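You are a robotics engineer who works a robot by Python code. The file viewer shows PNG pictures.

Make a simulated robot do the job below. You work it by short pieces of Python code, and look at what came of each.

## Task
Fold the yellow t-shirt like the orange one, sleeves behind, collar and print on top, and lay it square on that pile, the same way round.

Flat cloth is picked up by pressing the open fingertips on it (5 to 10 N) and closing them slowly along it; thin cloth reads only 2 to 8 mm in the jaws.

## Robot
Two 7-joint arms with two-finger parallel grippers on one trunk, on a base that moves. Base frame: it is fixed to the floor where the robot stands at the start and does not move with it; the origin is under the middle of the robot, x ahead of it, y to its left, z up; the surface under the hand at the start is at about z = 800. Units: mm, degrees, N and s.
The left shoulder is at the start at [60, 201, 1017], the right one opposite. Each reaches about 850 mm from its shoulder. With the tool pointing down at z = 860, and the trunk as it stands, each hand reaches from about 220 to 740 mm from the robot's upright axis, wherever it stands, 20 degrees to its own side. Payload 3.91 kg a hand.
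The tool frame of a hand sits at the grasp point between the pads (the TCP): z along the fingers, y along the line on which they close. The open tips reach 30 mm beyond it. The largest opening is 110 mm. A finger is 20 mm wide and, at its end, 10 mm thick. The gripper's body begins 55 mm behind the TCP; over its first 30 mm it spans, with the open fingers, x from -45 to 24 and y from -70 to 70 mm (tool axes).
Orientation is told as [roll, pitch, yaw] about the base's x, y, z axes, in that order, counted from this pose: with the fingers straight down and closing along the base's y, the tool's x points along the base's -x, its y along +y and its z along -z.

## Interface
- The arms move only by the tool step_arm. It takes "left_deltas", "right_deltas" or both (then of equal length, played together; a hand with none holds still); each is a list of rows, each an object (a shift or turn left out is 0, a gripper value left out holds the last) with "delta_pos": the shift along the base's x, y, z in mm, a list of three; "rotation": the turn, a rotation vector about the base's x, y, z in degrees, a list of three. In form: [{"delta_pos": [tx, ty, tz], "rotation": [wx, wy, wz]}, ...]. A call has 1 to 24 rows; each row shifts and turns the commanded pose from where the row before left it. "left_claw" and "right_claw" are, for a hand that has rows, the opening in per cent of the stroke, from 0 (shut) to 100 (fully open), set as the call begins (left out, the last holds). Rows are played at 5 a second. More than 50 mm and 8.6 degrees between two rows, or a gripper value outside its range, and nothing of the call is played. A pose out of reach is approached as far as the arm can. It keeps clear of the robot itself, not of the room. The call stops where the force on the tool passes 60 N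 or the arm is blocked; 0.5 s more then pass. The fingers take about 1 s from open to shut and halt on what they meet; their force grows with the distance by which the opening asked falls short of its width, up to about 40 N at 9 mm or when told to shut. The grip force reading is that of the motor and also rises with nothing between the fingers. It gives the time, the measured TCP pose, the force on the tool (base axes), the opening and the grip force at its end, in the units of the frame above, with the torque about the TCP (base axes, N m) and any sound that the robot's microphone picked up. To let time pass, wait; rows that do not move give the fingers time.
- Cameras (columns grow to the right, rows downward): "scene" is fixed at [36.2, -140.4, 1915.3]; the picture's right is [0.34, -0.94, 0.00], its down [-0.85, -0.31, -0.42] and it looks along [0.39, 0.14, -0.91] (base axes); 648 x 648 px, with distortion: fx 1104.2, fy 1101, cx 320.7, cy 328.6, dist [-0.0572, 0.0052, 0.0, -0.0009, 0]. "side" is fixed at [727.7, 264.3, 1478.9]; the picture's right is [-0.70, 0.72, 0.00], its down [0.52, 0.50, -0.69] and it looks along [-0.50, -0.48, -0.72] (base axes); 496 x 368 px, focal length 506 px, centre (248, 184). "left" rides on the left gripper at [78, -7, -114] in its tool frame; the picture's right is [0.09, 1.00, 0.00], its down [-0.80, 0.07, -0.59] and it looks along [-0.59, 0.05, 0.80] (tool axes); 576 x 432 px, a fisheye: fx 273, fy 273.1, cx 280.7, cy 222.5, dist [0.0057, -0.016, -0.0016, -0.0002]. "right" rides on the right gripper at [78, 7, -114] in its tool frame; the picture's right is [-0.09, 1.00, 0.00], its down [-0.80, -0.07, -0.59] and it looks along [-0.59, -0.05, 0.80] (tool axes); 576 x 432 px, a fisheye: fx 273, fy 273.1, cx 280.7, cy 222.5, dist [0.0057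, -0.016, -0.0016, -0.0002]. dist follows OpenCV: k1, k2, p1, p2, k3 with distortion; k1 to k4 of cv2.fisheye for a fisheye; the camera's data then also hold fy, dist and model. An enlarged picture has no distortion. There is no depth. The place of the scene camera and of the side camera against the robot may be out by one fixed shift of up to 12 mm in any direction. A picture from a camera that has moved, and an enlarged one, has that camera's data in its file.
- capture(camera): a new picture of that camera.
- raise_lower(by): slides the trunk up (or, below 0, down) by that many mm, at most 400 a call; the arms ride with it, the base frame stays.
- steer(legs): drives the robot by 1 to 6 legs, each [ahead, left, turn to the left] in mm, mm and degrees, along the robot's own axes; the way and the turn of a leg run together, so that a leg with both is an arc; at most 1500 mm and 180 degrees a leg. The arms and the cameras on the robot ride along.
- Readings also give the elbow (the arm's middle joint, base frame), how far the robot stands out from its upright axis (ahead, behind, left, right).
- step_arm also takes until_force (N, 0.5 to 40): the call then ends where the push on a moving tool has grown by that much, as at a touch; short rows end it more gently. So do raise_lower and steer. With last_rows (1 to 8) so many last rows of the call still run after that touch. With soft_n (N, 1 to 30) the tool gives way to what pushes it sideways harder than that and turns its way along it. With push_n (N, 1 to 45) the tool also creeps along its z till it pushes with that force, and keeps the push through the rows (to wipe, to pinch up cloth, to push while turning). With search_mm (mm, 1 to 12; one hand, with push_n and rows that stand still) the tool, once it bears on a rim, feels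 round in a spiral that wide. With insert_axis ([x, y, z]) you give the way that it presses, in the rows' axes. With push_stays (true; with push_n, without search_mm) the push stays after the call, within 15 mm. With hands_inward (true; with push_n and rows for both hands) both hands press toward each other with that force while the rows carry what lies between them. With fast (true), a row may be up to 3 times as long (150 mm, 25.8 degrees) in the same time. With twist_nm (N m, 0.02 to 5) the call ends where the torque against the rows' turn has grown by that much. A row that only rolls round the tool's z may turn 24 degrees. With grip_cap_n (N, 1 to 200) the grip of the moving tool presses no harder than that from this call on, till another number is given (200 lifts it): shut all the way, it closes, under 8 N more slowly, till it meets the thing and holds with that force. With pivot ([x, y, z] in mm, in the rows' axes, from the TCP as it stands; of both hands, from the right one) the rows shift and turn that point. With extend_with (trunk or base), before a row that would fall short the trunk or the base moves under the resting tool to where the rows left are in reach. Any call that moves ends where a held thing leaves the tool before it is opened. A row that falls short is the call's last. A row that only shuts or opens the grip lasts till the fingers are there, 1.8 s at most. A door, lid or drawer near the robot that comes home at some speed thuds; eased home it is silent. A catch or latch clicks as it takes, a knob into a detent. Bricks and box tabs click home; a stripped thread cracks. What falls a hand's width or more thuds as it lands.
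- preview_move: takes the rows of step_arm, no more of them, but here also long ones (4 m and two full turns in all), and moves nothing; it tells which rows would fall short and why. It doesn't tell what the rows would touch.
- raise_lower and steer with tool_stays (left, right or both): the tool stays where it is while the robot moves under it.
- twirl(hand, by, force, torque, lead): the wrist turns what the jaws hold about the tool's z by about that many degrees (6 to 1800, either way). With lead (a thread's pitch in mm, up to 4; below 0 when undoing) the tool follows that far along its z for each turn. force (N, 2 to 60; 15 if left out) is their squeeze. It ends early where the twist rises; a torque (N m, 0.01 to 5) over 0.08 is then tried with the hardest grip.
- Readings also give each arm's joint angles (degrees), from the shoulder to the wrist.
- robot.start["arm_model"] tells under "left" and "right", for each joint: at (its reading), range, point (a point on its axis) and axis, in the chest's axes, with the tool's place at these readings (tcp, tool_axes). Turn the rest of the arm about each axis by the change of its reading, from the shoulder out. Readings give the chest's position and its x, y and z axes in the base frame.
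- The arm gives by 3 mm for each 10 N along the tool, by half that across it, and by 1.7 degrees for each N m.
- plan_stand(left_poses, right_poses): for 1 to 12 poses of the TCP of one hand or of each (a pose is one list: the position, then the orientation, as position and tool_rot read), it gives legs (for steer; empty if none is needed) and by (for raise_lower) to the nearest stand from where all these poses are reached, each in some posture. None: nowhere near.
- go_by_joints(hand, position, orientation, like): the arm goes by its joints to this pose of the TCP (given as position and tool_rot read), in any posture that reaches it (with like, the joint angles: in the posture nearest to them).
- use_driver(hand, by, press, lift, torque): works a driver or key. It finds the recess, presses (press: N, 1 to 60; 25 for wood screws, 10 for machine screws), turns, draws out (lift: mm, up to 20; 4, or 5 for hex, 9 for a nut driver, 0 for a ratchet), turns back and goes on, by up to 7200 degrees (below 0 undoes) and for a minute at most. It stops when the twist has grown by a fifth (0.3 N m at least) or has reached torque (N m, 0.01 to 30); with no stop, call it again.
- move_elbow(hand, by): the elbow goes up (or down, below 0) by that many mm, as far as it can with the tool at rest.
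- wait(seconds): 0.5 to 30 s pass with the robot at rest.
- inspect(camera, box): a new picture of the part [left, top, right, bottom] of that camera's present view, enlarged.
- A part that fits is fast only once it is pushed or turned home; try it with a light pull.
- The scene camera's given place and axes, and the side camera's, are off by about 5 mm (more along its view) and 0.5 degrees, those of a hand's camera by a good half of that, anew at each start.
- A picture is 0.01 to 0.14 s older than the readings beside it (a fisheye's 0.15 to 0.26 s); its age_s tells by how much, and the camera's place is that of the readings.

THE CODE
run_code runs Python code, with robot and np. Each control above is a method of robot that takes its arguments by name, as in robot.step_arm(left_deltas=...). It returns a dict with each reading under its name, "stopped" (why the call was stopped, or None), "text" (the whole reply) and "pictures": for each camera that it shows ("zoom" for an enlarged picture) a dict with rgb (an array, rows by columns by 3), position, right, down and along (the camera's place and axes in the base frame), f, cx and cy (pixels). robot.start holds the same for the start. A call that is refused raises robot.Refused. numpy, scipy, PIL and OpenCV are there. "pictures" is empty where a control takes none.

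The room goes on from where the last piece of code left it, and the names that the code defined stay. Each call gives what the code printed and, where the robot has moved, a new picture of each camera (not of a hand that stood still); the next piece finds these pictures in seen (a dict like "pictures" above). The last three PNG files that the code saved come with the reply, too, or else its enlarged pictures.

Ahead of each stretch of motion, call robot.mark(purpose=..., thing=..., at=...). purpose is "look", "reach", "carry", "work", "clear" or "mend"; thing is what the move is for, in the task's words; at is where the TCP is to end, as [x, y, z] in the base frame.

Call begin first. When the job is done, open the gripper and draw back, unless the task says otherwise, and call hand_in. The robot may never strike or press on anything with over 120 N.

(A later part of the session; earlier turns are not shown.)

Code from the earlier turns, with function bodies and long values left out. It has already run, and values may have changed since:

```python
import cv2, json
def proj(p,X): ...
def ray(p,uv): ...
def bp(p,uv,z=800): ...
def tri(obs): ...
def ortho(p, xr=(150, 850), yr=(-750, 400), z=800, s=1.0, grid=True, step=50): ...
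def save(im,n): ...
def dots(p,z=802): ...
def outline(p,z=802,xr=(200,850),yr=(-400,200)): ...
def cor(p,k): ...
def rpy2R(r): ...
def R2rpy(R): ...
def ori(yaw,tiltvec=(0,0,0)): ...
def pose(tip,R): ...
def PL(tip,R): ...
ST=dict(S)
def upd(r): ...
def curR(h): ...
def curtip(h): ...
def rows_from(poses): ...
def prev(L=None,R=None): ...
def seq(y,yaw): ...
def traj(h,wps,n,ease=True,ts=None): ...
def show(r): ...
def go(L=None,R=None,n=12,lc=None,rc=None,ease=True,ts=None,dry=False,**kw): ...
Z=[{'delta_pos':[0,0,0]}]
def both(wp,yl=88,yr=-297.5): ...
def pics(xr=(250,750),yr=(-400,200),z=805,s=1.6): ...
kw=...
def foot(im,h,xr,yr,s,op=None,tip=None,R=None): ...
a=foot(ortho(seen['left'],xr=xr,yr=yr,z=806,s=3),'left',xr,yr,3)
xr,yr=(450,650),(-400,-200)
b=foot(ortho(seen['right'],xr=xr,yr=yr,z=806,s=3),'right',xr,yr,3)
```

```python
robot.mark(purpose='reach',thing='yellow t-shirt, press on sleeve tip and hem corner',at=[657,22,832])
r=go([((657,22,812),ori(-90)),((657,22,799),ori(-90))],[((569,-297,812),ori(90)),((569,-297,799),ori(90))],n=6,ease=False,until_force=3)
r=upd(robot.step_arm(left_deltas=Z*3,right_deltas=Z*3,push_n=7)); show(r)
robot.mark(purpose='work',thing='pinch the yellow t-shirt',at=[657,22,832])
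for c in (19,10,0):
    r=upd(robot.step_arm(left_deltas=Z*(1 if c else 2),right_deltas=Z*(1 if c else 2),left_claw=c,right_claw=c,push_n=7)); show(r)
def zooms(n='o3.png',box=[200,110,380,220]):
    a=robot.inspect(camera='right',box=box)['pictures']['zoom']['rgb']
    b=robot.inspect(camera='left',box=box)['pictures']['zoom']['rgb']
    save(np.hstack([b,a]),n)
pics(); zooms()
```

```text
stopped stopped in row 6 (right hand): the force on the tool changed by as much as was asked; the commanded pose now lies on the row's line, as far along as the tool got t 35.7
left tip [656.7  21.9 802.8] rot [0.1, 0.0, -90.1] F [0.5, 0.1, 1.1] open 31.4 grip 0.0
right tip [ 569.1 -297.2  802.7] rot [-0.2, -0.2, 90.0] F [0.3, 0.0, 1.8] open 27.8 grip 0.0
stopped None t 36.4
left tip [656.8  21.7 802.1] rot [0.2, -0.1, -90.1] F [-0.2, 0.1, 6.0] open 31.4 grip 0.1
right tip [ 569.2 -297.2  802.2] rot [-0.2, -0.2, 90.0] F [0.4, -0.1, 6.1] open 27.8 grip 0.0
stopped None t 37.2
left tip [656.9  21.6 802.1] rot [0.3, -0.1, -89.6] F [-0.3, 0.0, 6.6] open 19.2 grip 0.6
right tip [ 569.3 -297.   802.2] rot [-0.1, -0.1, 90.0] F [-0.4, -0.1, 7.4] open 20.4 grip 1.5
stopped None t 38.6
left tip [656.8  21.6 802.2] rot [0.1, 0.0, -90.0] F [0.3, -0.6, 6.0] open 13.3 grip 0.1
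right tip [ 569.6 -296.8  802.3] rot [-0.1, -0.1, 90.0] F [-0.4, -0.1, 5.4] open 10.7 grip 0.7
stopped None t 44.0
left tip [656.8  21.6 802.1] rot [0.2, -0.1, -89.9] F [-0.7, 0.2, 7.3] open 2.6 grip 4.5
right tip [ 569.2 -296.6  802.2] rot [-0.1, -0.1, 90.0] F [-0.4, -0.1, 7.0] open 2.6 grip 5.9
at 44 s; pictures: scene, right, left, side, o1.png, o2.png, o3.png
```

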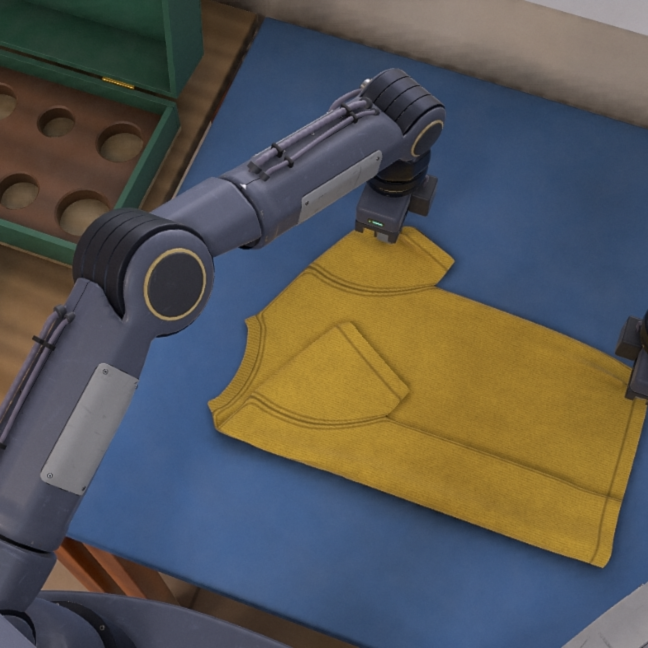

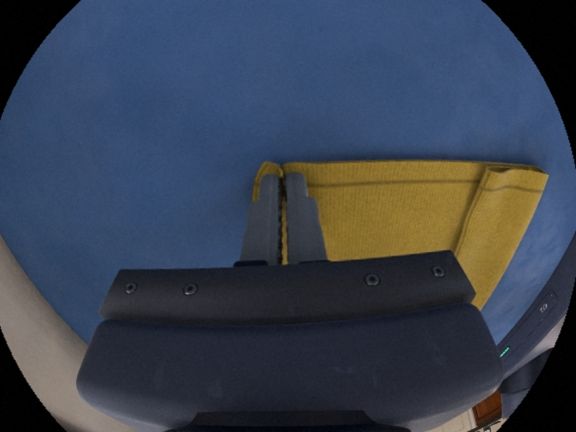

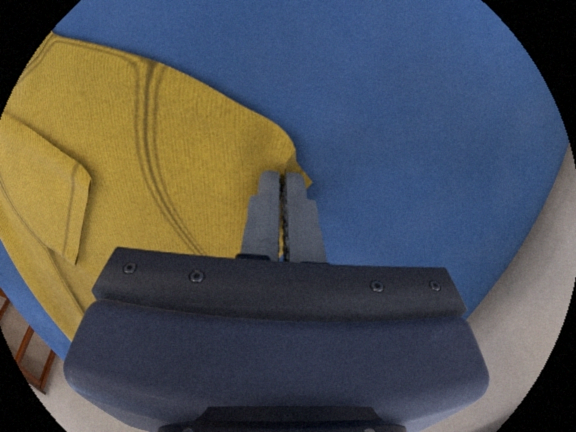

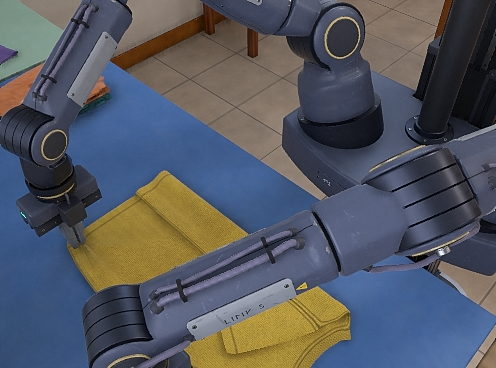

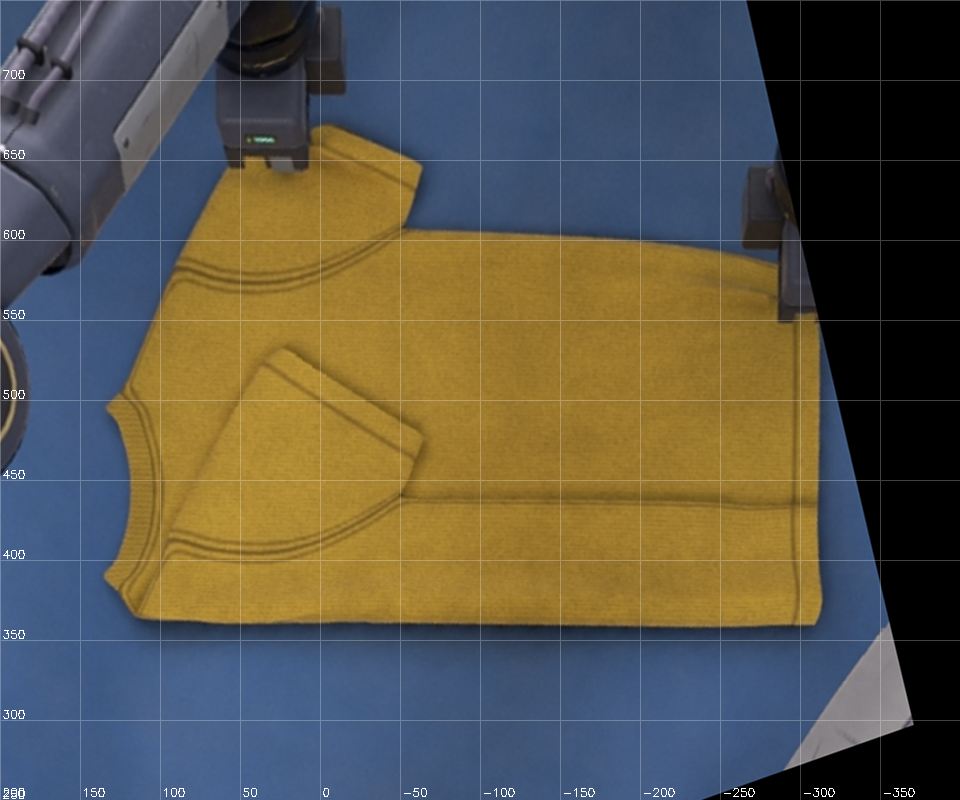

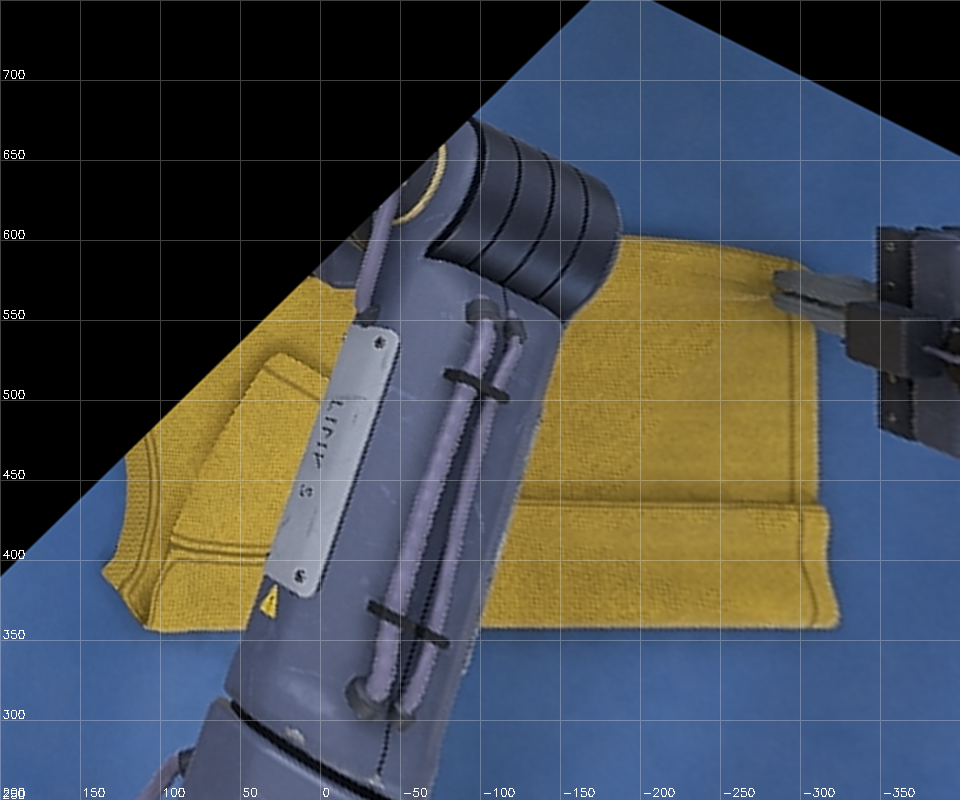

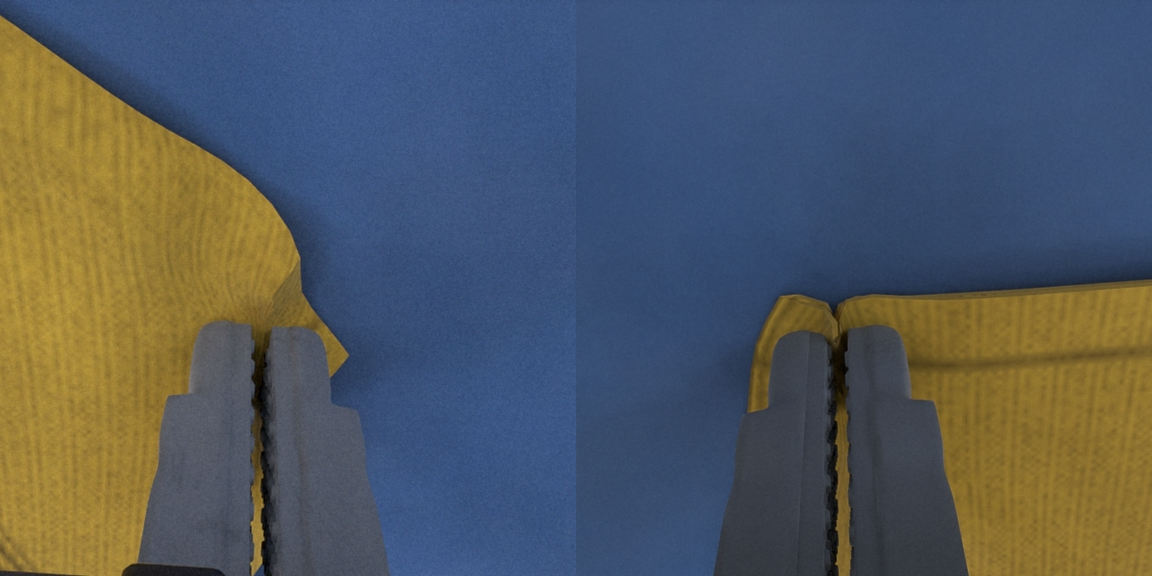

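```python
robot.mark(purpose='work',thing='fold the second side of the yellow t-shirt over',at=[409,22,843])
ang=[28,58,90,120,148,170]; rl=[122,118,113,110,106,103.5]; rr=[38,35,32,28,25,24.5]; ar=[28,58,88,112,135,150]; tl=[3,10,20,30,39,45]
L=[((532+r_*np.cos(np.radians(a)),22,804+r_*np.sin(np.radians(a))),ori(-90,(0,-t,0))) for a,r_,t in zip(ang,rl,tl)]
R=[((529+r_*np.cos(np.radians(a)),-296.5,805+r_*np.sin(np.radians(a))),ori(90,(0,-t,0))) for a,r_,t in zip(ar,rr,tl)]
ts=np.array(ang)/170
print([np.round(p) for p,_ in L],[np.round(p) for p,_ in R])
go(L,R,n=20,ts=ts,dry=True)
r=go(L,R,n=20,ts=ts)
pics(); zooms(box=[170,90,410,240])
```

```text
[array([640.,  22., 861.]), array([595.,  22., 904.]), array([532.,  22., 917.]), array([477.,  22., 899.]), array([442.,  22., 860.]), array([430.,  22., 822.])] [array([ 563., -296.,  823.]), array([ 548., -296.,  835.]), array([ 530., -296.,  837.]), array([ 519., -296.,  831.]), array([ 511., -296.,  823.]), array([ 508., -296.,  817.])]
max step [(np.float64(23.5), np.float64(3.5)), (np.float64(7.7), np.float64(3.5))]
every row is in reach
stopped None t 48.6
left tip [429.7  22.9 818.9] rot [44.7, -0.1, -89.8] F [-0.1, -0.1, 0.2] open 2.2 grip 4.2
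right tip [ 508.1 -297.4  814.8] rot [-45.0, 0.0, 90.2] F [0.5, 0.9, 0.9] open 2.2 grip 5.2
at 49 s; pictures: scene, right, left, side, o1.png, o2.png, o3.png
```

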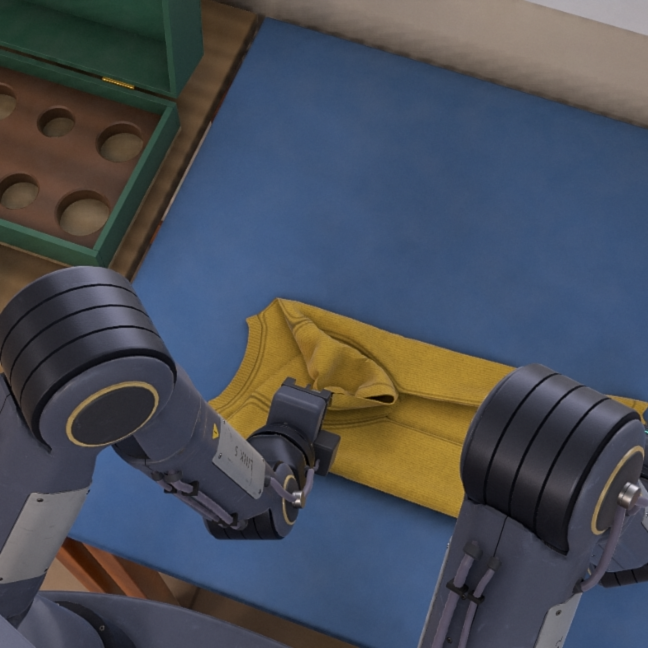

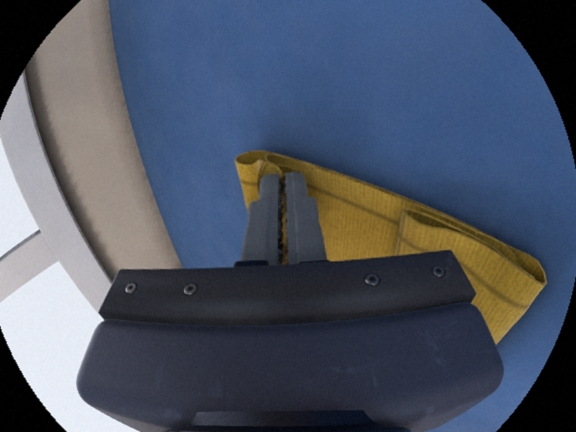

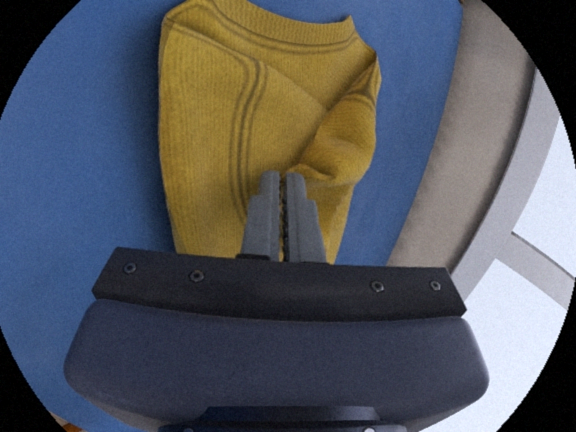

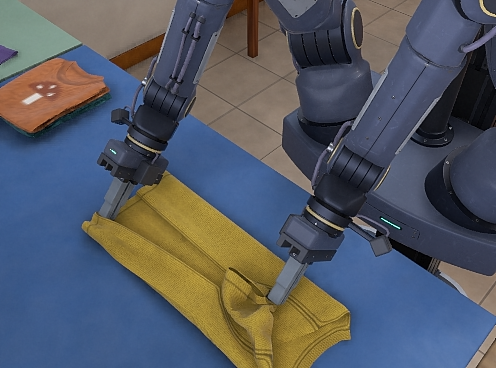

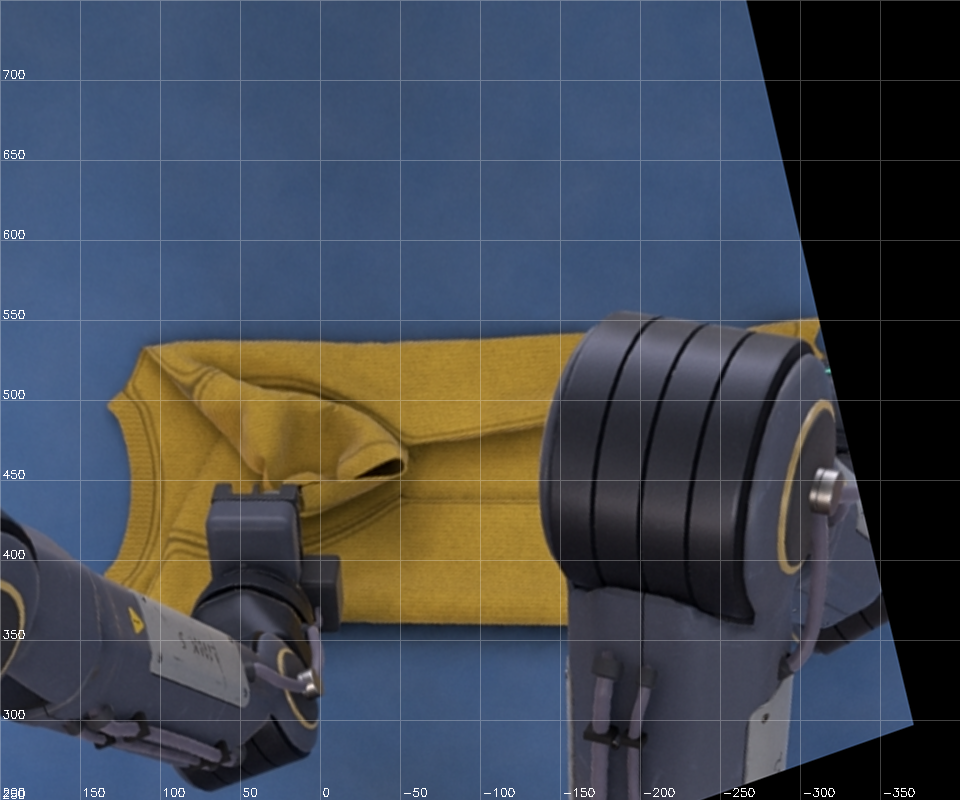

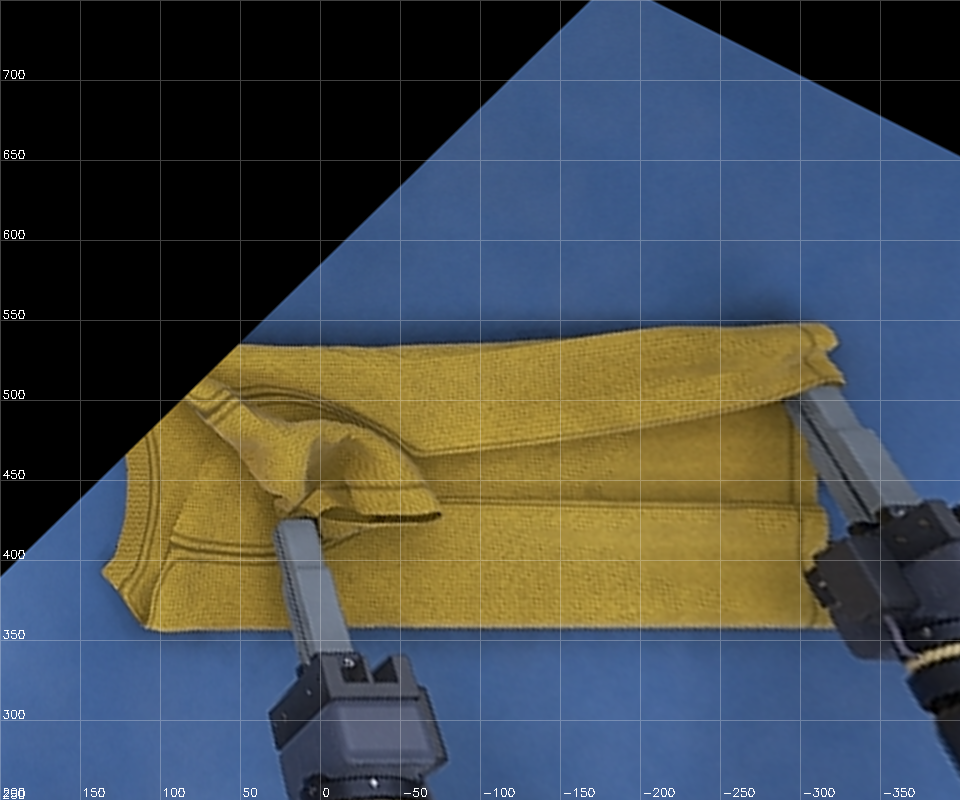

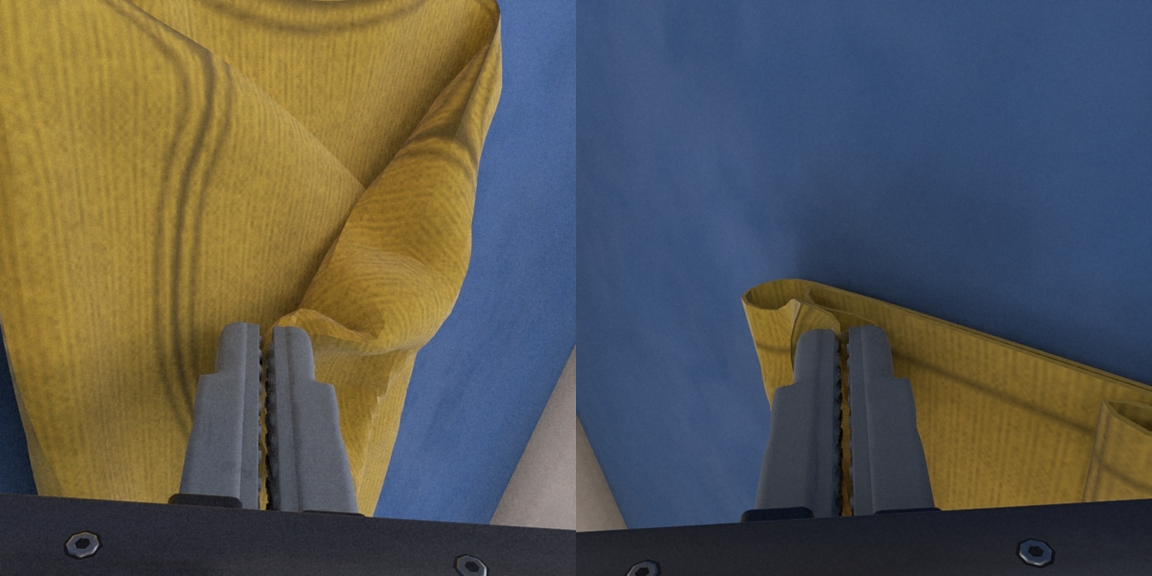

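```python
save(robot.inspect(camera='right',box=[220,135,320,210])['pictures']['zoom']['rgb'],'o1.png')
save(cv2.resize(robot.inspect(camera='side',box=[70,180,170,255])['pictures']['zoom']['rgb'],None,fx=2,fy=2),'o2.png')
save(cv2.resize(robot.inspect(camera='side',box=[190,245,354,368])['pictures']['zoom']['rgb'],None,fx=2,fy=2),'o3.png')
```

```text
at 49 s; pictures: o1.png, o2.png, o3.png
```

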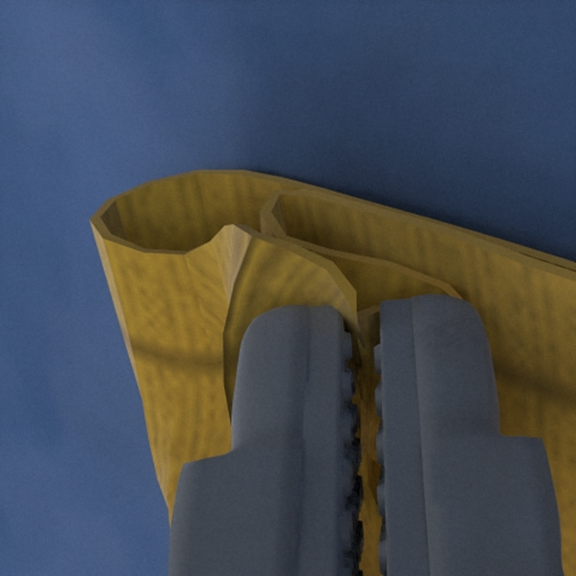

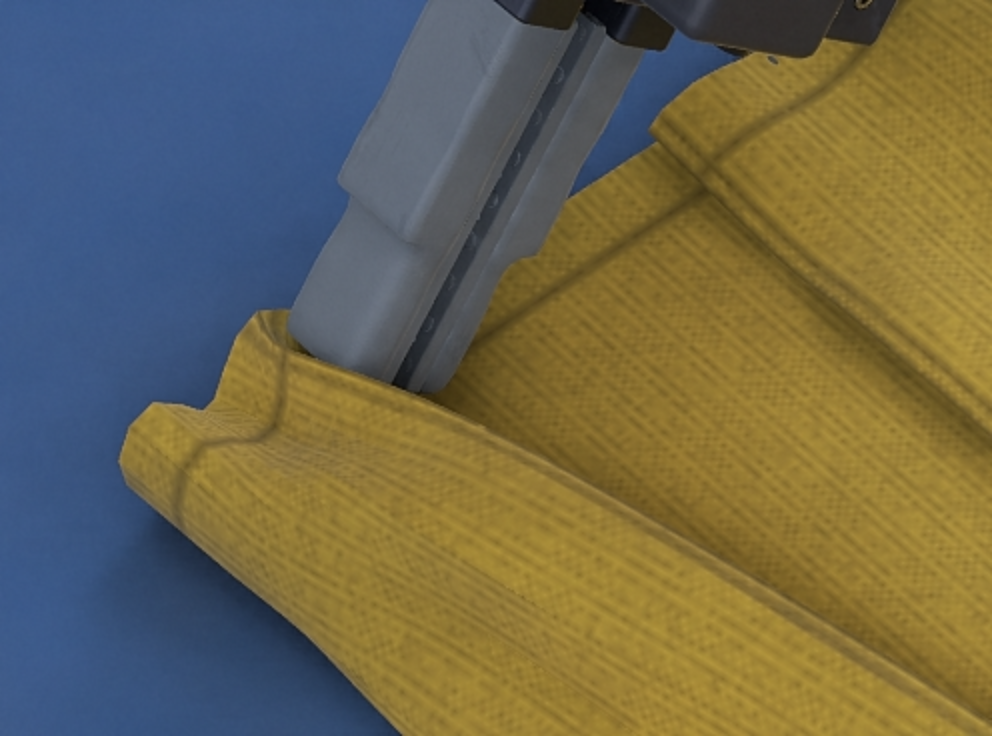

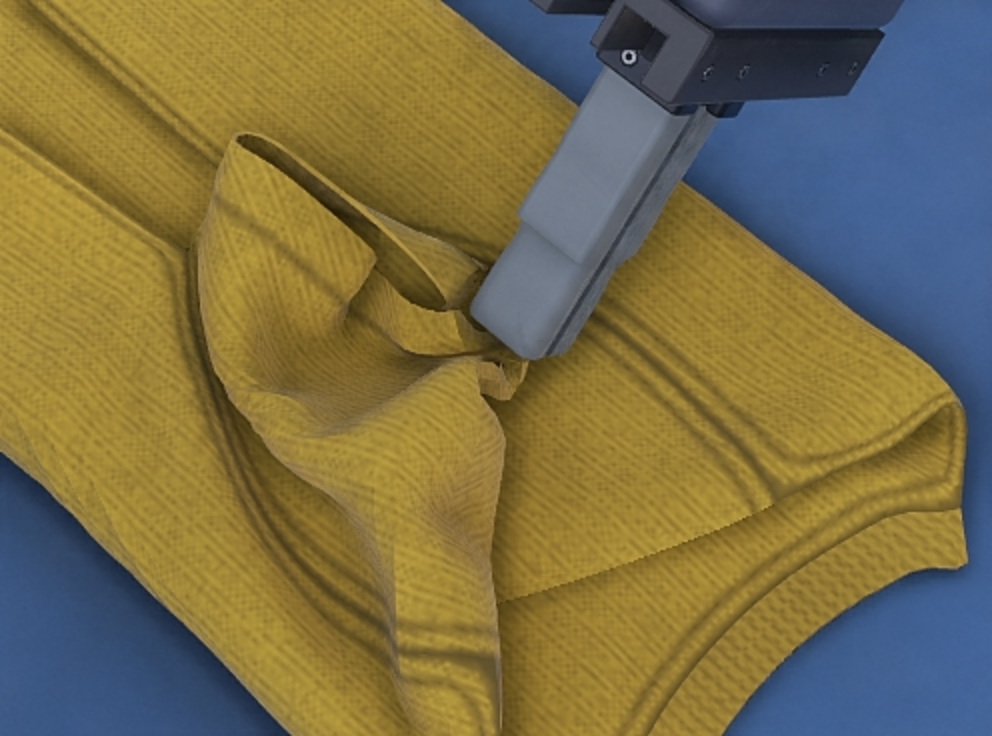

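```python
robot.mark(purpose='work',thing='draw the second side of the yellow t-shirt flat',at=[400,22,843])
r=go([((421,22,822),ori(-90,(0,-45,0)))],[((487,-297,818),ori(90,(0,-45,0)))],n=5)
robot.mark(purpose='clear',thing='yellow t-shirt',at=[365,22,900])
r=go([((417,22,826),ori(-90,(0,-45,0)))],[((484,-297,822),ori(90,(0,-45,0)))],n=3,lc=20,rc=20,ease=False)
r=go([((390,22,840),ori(-90,(0,-42,0))),((380,22,885),ori(-90,(0,-28,0)))],[((457,-297,838),ori(90,(0,-42,0))),((450,-297,885),ori(90,(0,-28,0)))],n=7)
pics()
```

```text
stopped None t 50.1
left tip [421.5  21.9 822.1] rot [45.1, 0.1, -90.3] F [0.5, 0.0, 0.0] open 2.2 grip 3.9
right tip [ 487.  -296.4  817.7] rot [-45.0, 0.0, 90.1] F [0.7, 0.9, 0.8] open 2.2 grip 5.2
stopped None t 51.2
left tip [416.4  22.3 825.7] rot [44.9, 0.2, -89.7] F [0.4, 0.3, 0.1] open 22.6 grip 0.1
right tip [ 484.1 -297.   821.5] rot [-44.9, -0.1, 89.6] F [0.6, 0.6, 1.0] open 22.6 grip 0.1
stopped None t 53.5
left tip [380.4  21.2 884.9] rot [28.1, -0.2, -90.0] F [0.3, 0.2, 0.1] open 22.6 grip 0.1
right tip [ 450.1 -297.8  885.4] rot [-28.0, 0.0, 90.3] F [0.4, 0.5, 0.6] open 22.6 grip 0.0
at 54 s; pictures: scene, right, left, side, o1.png, o2.png
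```

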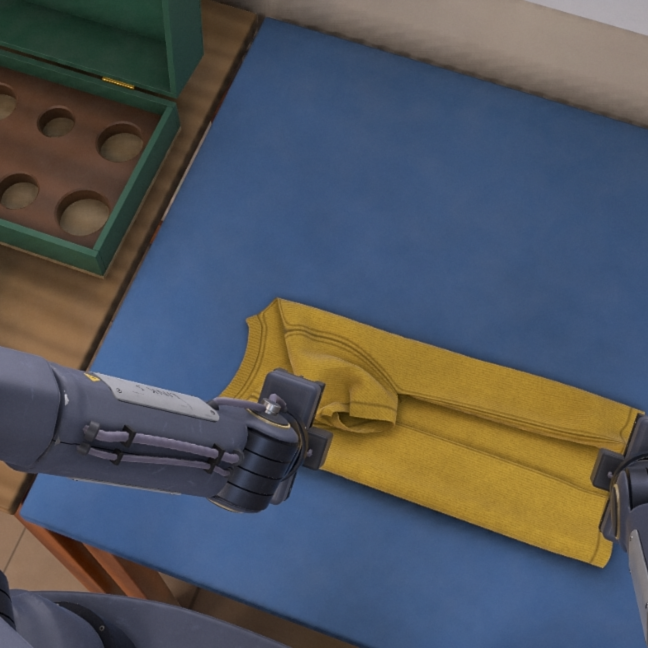

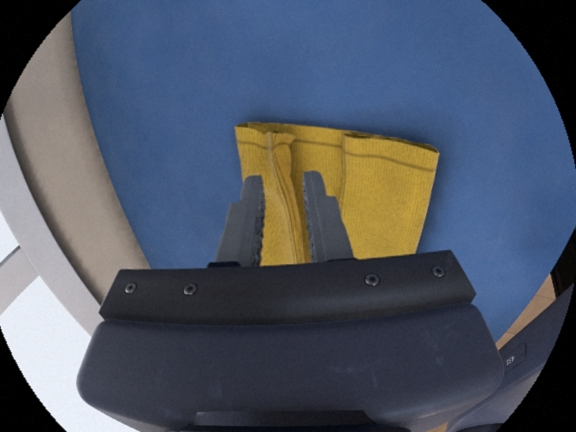

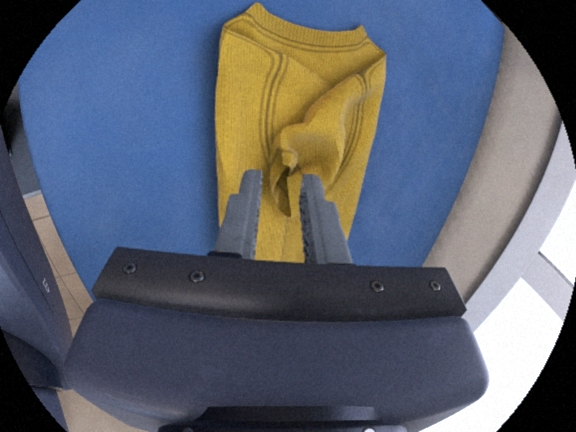

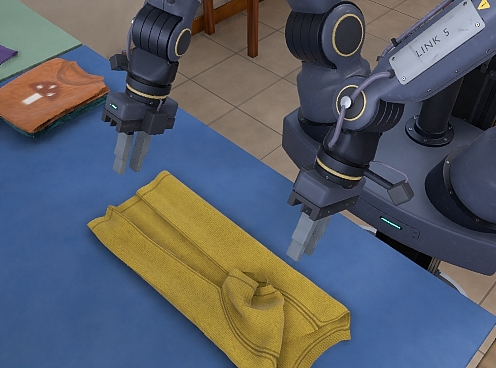

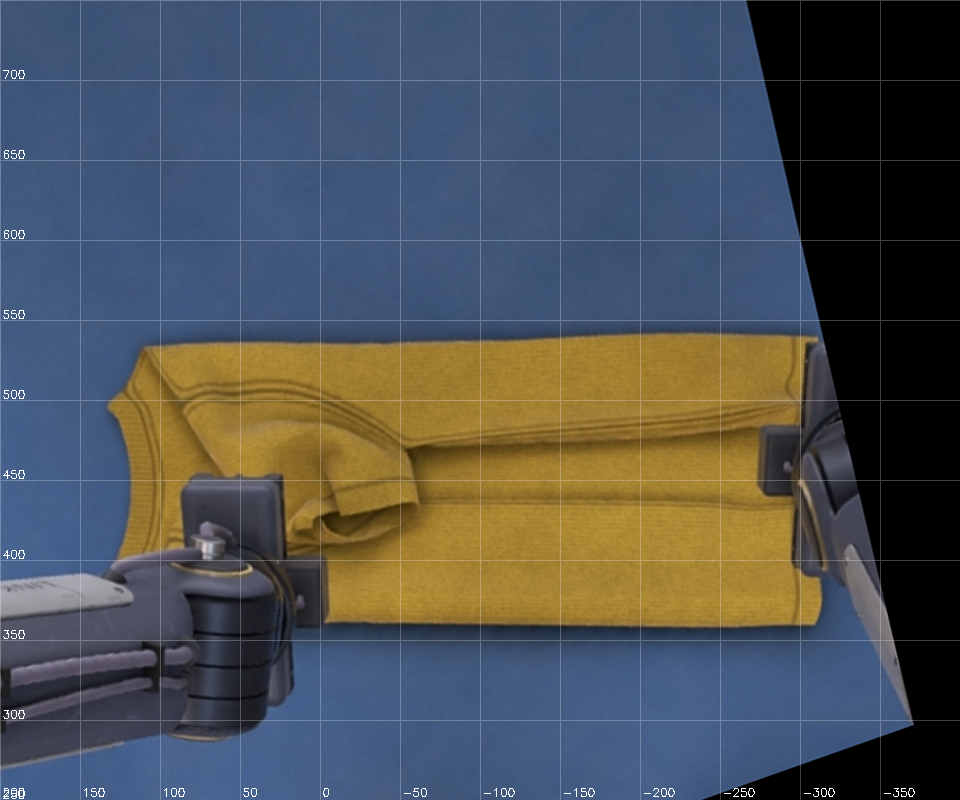

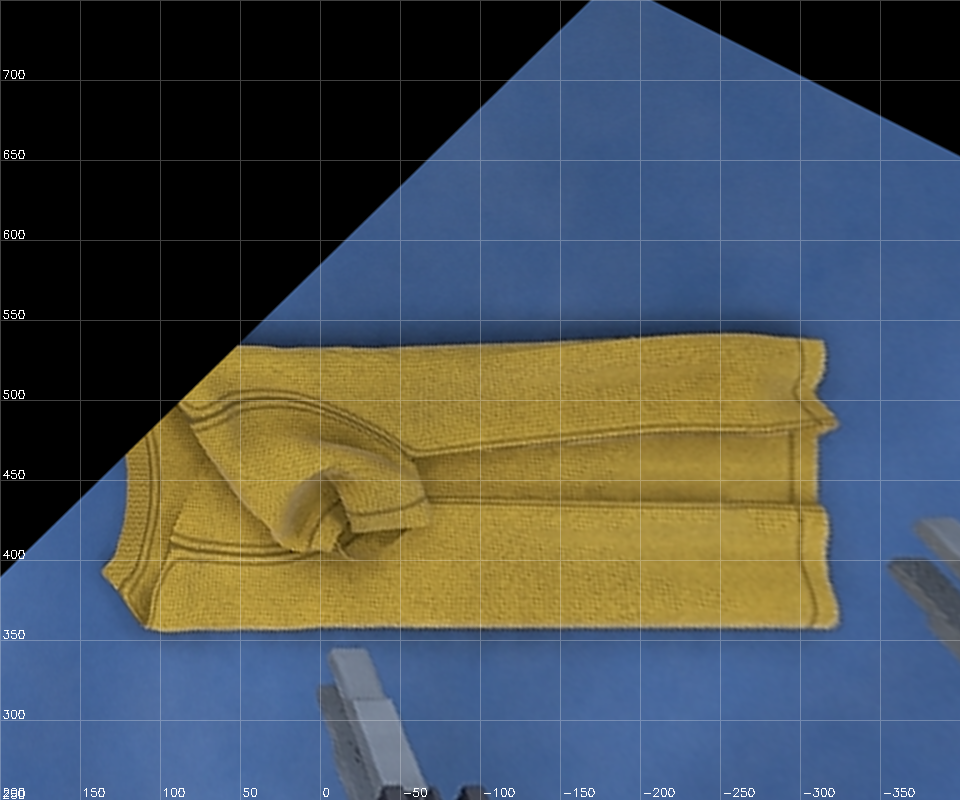

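```python
Za=cor(robot.inspect(camera='side',box=[200,250,320,340])['pictures']['zoom'],'side')
save(cv2.resize(Za['rgb'],None,fx=2,fy=2),'o1.png')
Zb=robot.inspect(camera='left',box=[240,70,390,220])['pictures']['zoom']
Zc=cor(robot.inspect(camera='scene',box=[280,320,420,460])['pictures']['zoom'],'scene')
save(np.hstack([Zb['rgb'],Zc['rgb'][:576]]),'o2.png')
save(robot.inspect(camera='right',box=[220,95,380,185])['pictures']['zoom']['rgb'],'o3.png')
```

```text
at 54 s; pictures: o1.png, o2.png, o3.png
```

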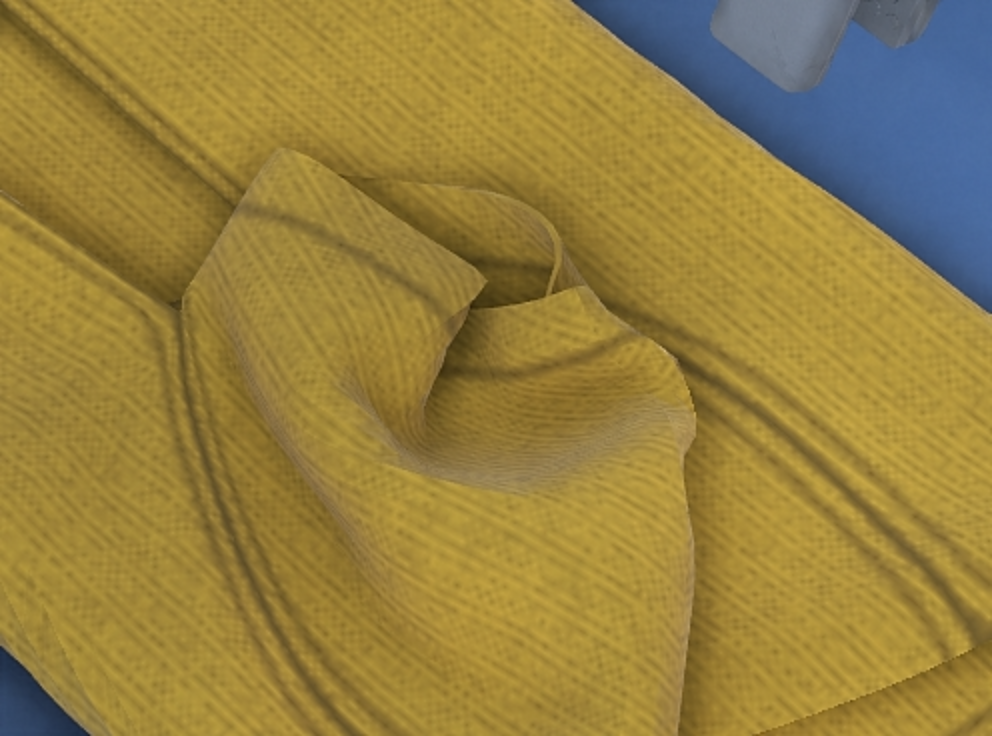

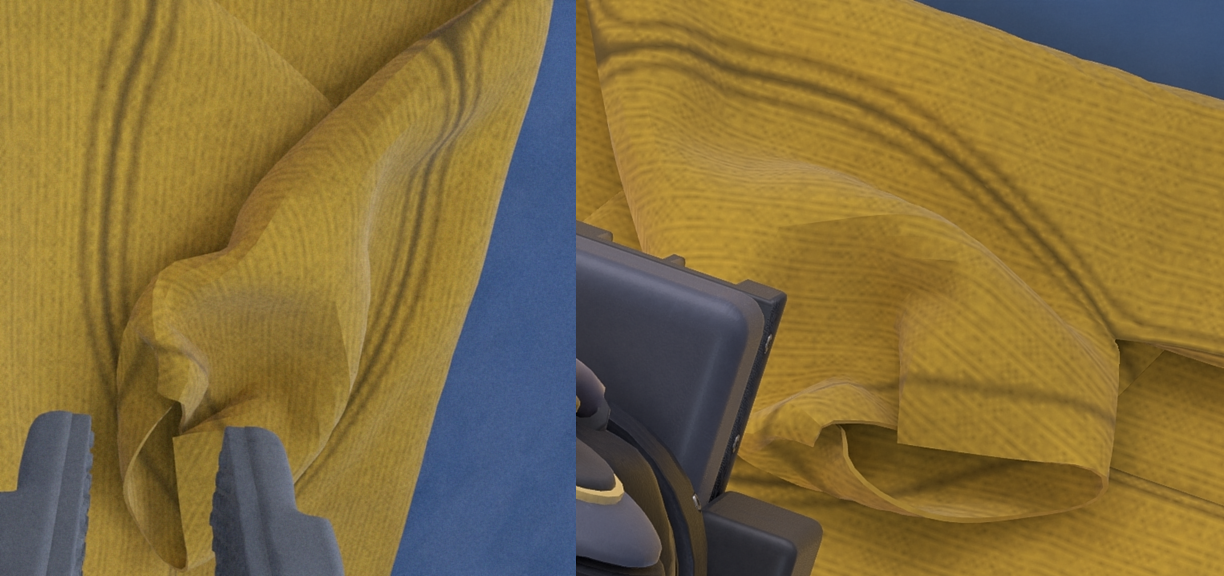

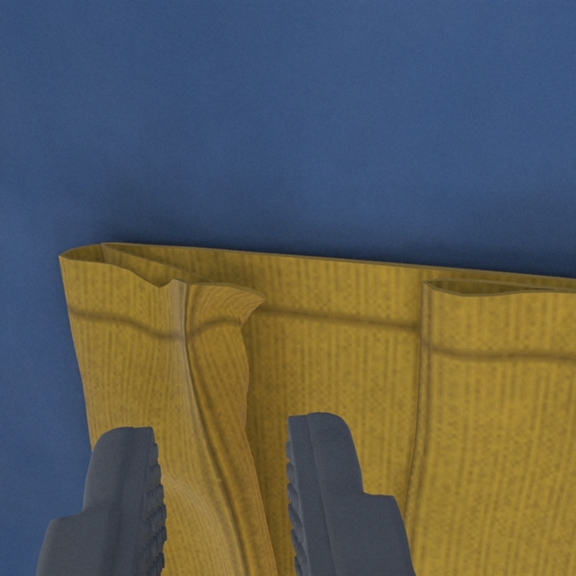

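```python
print(Zc['rgb'].shape)
for n,a,b,c in [('tip',(583,287),(160,400),(239,443)),('kink',(486,281),(175,436),(323,443)),('low',(283,149),(186,568),(530,480)),('seamhem',(650,335),(157,342),(192,418))]:
    X,e=tri([(Za,np.array(a)/2),(Zb,b),(Zc,c)]); print(n,X.round(1),np.round(e,1))
save(ortho(Zb,xr=(360,530),yr=(-80,110),z=830,s=4,step=20),'o1.png')
save(ortho(Zc,xr=(360,530),yr=(-80,110),z=830,s=4,step=20),'o2.png')
save(ortho(Za,xr=(360,530),yr=(-80,110),z=830,s=4,step=20),'o3.png')
```

```text
(648, 648, 3)
tip [415.2   2.5 823.6] [0.2 0.7 0.8]
kink [424.4 -13.9 817.2] [0.5 1.8 1.6]
low [431.7 -60.9 819.6] [0.9 2.8 2.4]
seamhem [415.1  16.6 822. ] [1.9 1.1 2.7]
at 54 s; pictures: o1.png, o2.png, o3.png
```

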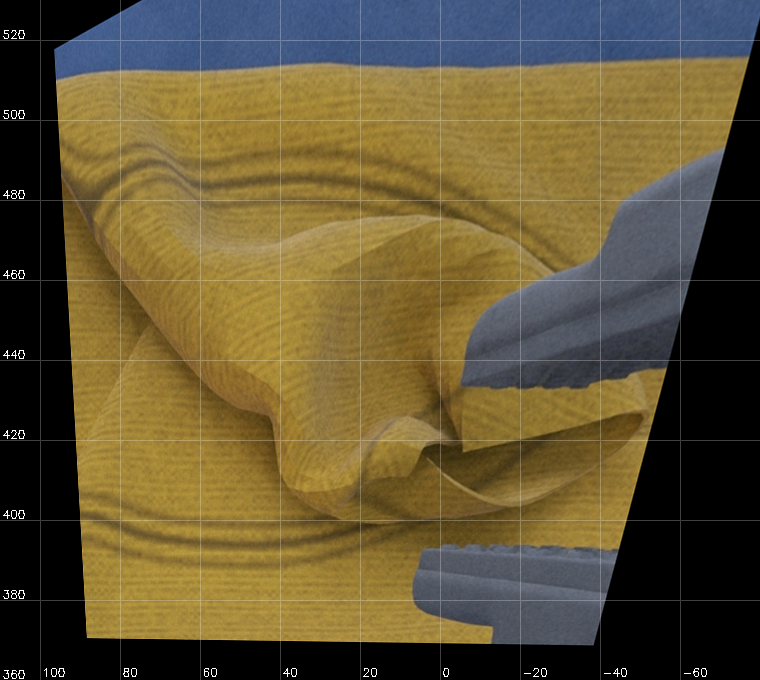

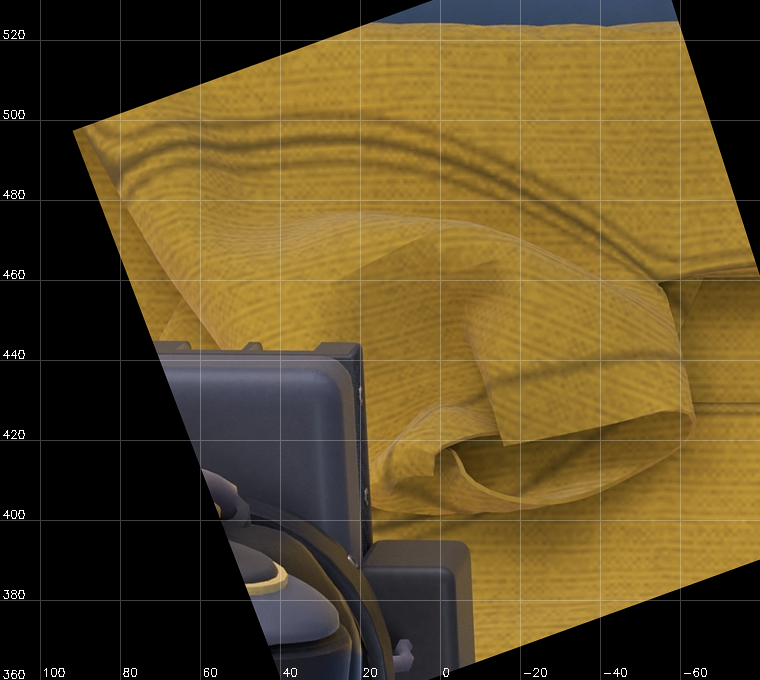

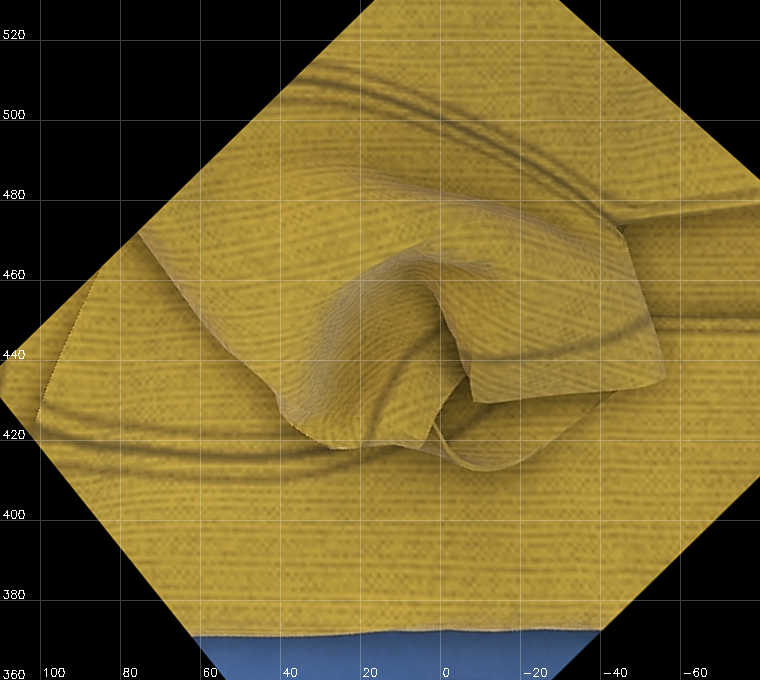

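```python
robot.mark(purpose='mend',thing='curled sleeve of the yellow t-shirt',at=[411,13,842])
r=go(L=[((410,14,845),ori(-90,(0,-8,0))),((414,13,811.5),ori(-90,(0,-5,0)))],n=8,lc=34)
a=robot.inspect(camera='left',box=[190,100,390,250])['pictures']['zoom']['rgb']; save(a,'o1.png')
save(cv2.resize(robot.inspect(camera='side',box=[200,250,320,340])['pictures']['zoom']['rgb'],None,fx=2,fy=2),'o2.png')
```

```text
stopped None t 55.5
left tip [414.3  13.4 810.9] rot [4.8, -0.1, -89.9] F [0.3, 0.1, 0.3] open 37.4 grip 0.1
right tip [ 450.1 -297.4  885.1] rot [-28.1, -0.1, 90.2] F [0.2, 0.7, 0.5] open 22.6 grip 0.1
at 56 s; pictures: scene, left, side, o1.png, o2.png
```

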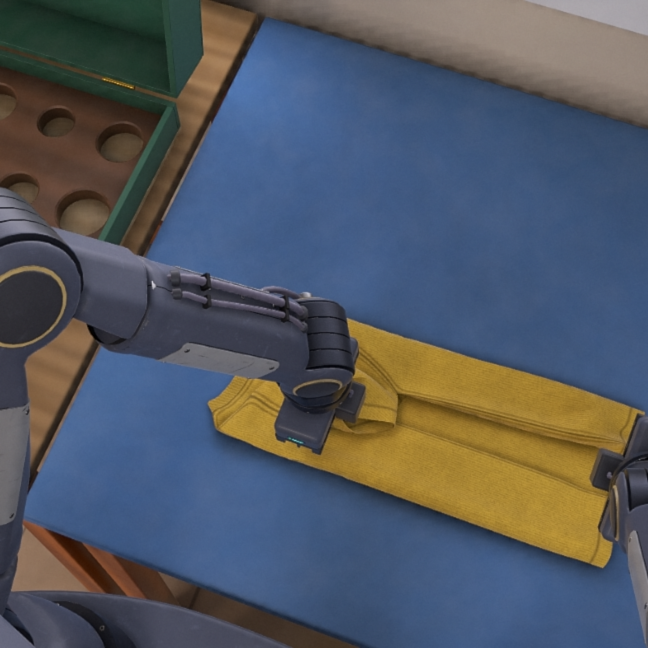

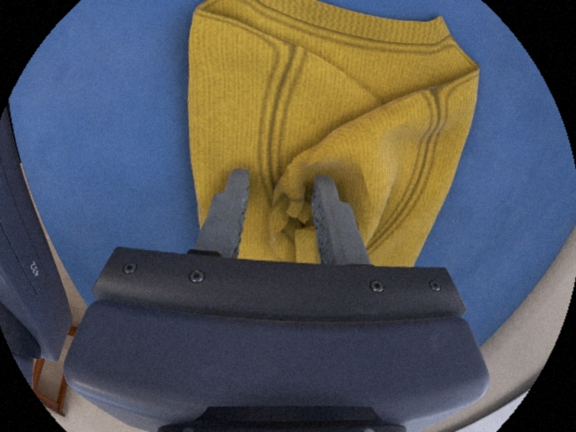

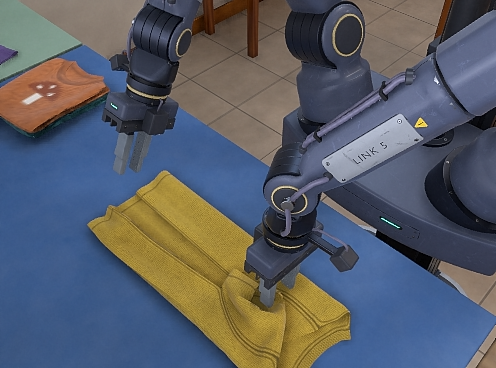

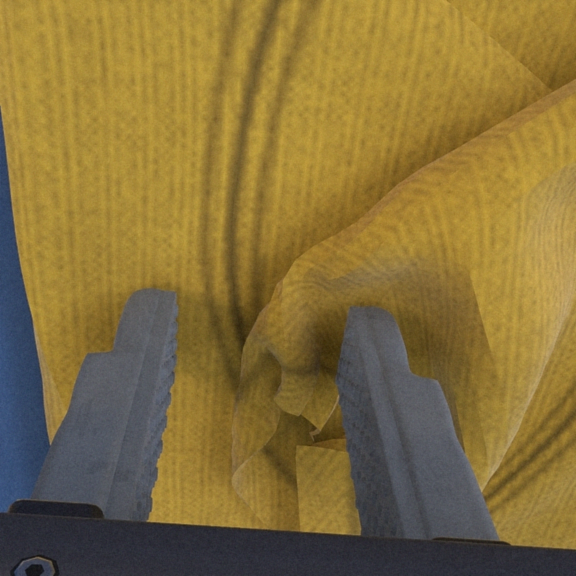

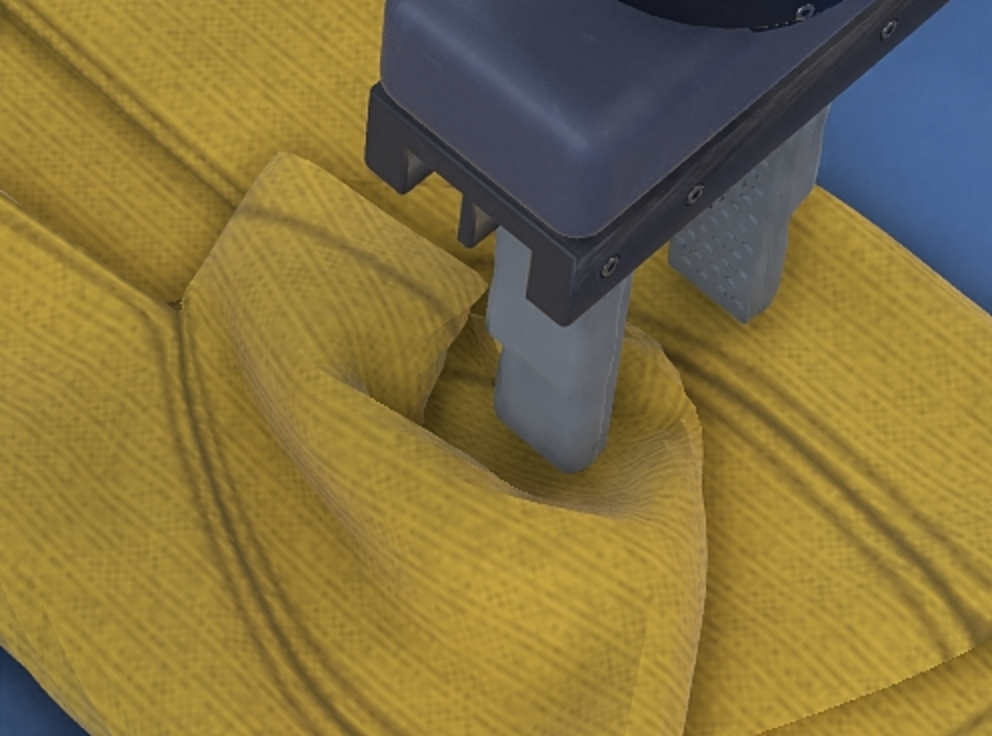

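```python
robot.mark(purpose='mend',thing='pull the sleeve of the yellow t-shirt flat',at=[368,21,840])
r=go(L=[((408,13.5,811),ori(-90,(0,-5,0)))],n=5,lc=0,ease=False)
r=go(L=[((396,18,817),ori(-90,(0,-20,0))),((385,21,817),ori(-90,(0,-35,0)))],n=7)
a=robot.inspect(camera='left',box=[190,100,390,250])['pictures']['zoom']['rgb']; save(a,'o1.png')
save(cv2.resize(robot.inspect(camera='side',box=[200,250,320,340])['pictures']['zoom']['rgb'],None,fx=2,fy=2),'o2.png')
```

```text
stopped None t 57.1
left tip [407.9  12.8 811.7] rot [5.3, 0.2, -89.9] F [0.2, 0.4, 0.0] open 2.2 grip 39.8
right tip [ 450.1 -297.4  885.1] rot [-28.1, -0.1, 90.2] F [0.3, 0.8, 0.4] open 22.6 grip 0.0
stopped None t 59.0
left tip [384.6  21.6 817.5] rot [35.1, 0.0, -90.4] F [0.8, 0.0, 0.0] open 2.2 grip 40.2
right tip [ 450.1 -296.9  885.5] rot [-28.2, -0.1, 90.2] F [0.2, 0.8, 0.5] open 22.6 grip 0.2
at 59 s; pictures: scene, left, side, o1.png, o2.png
```

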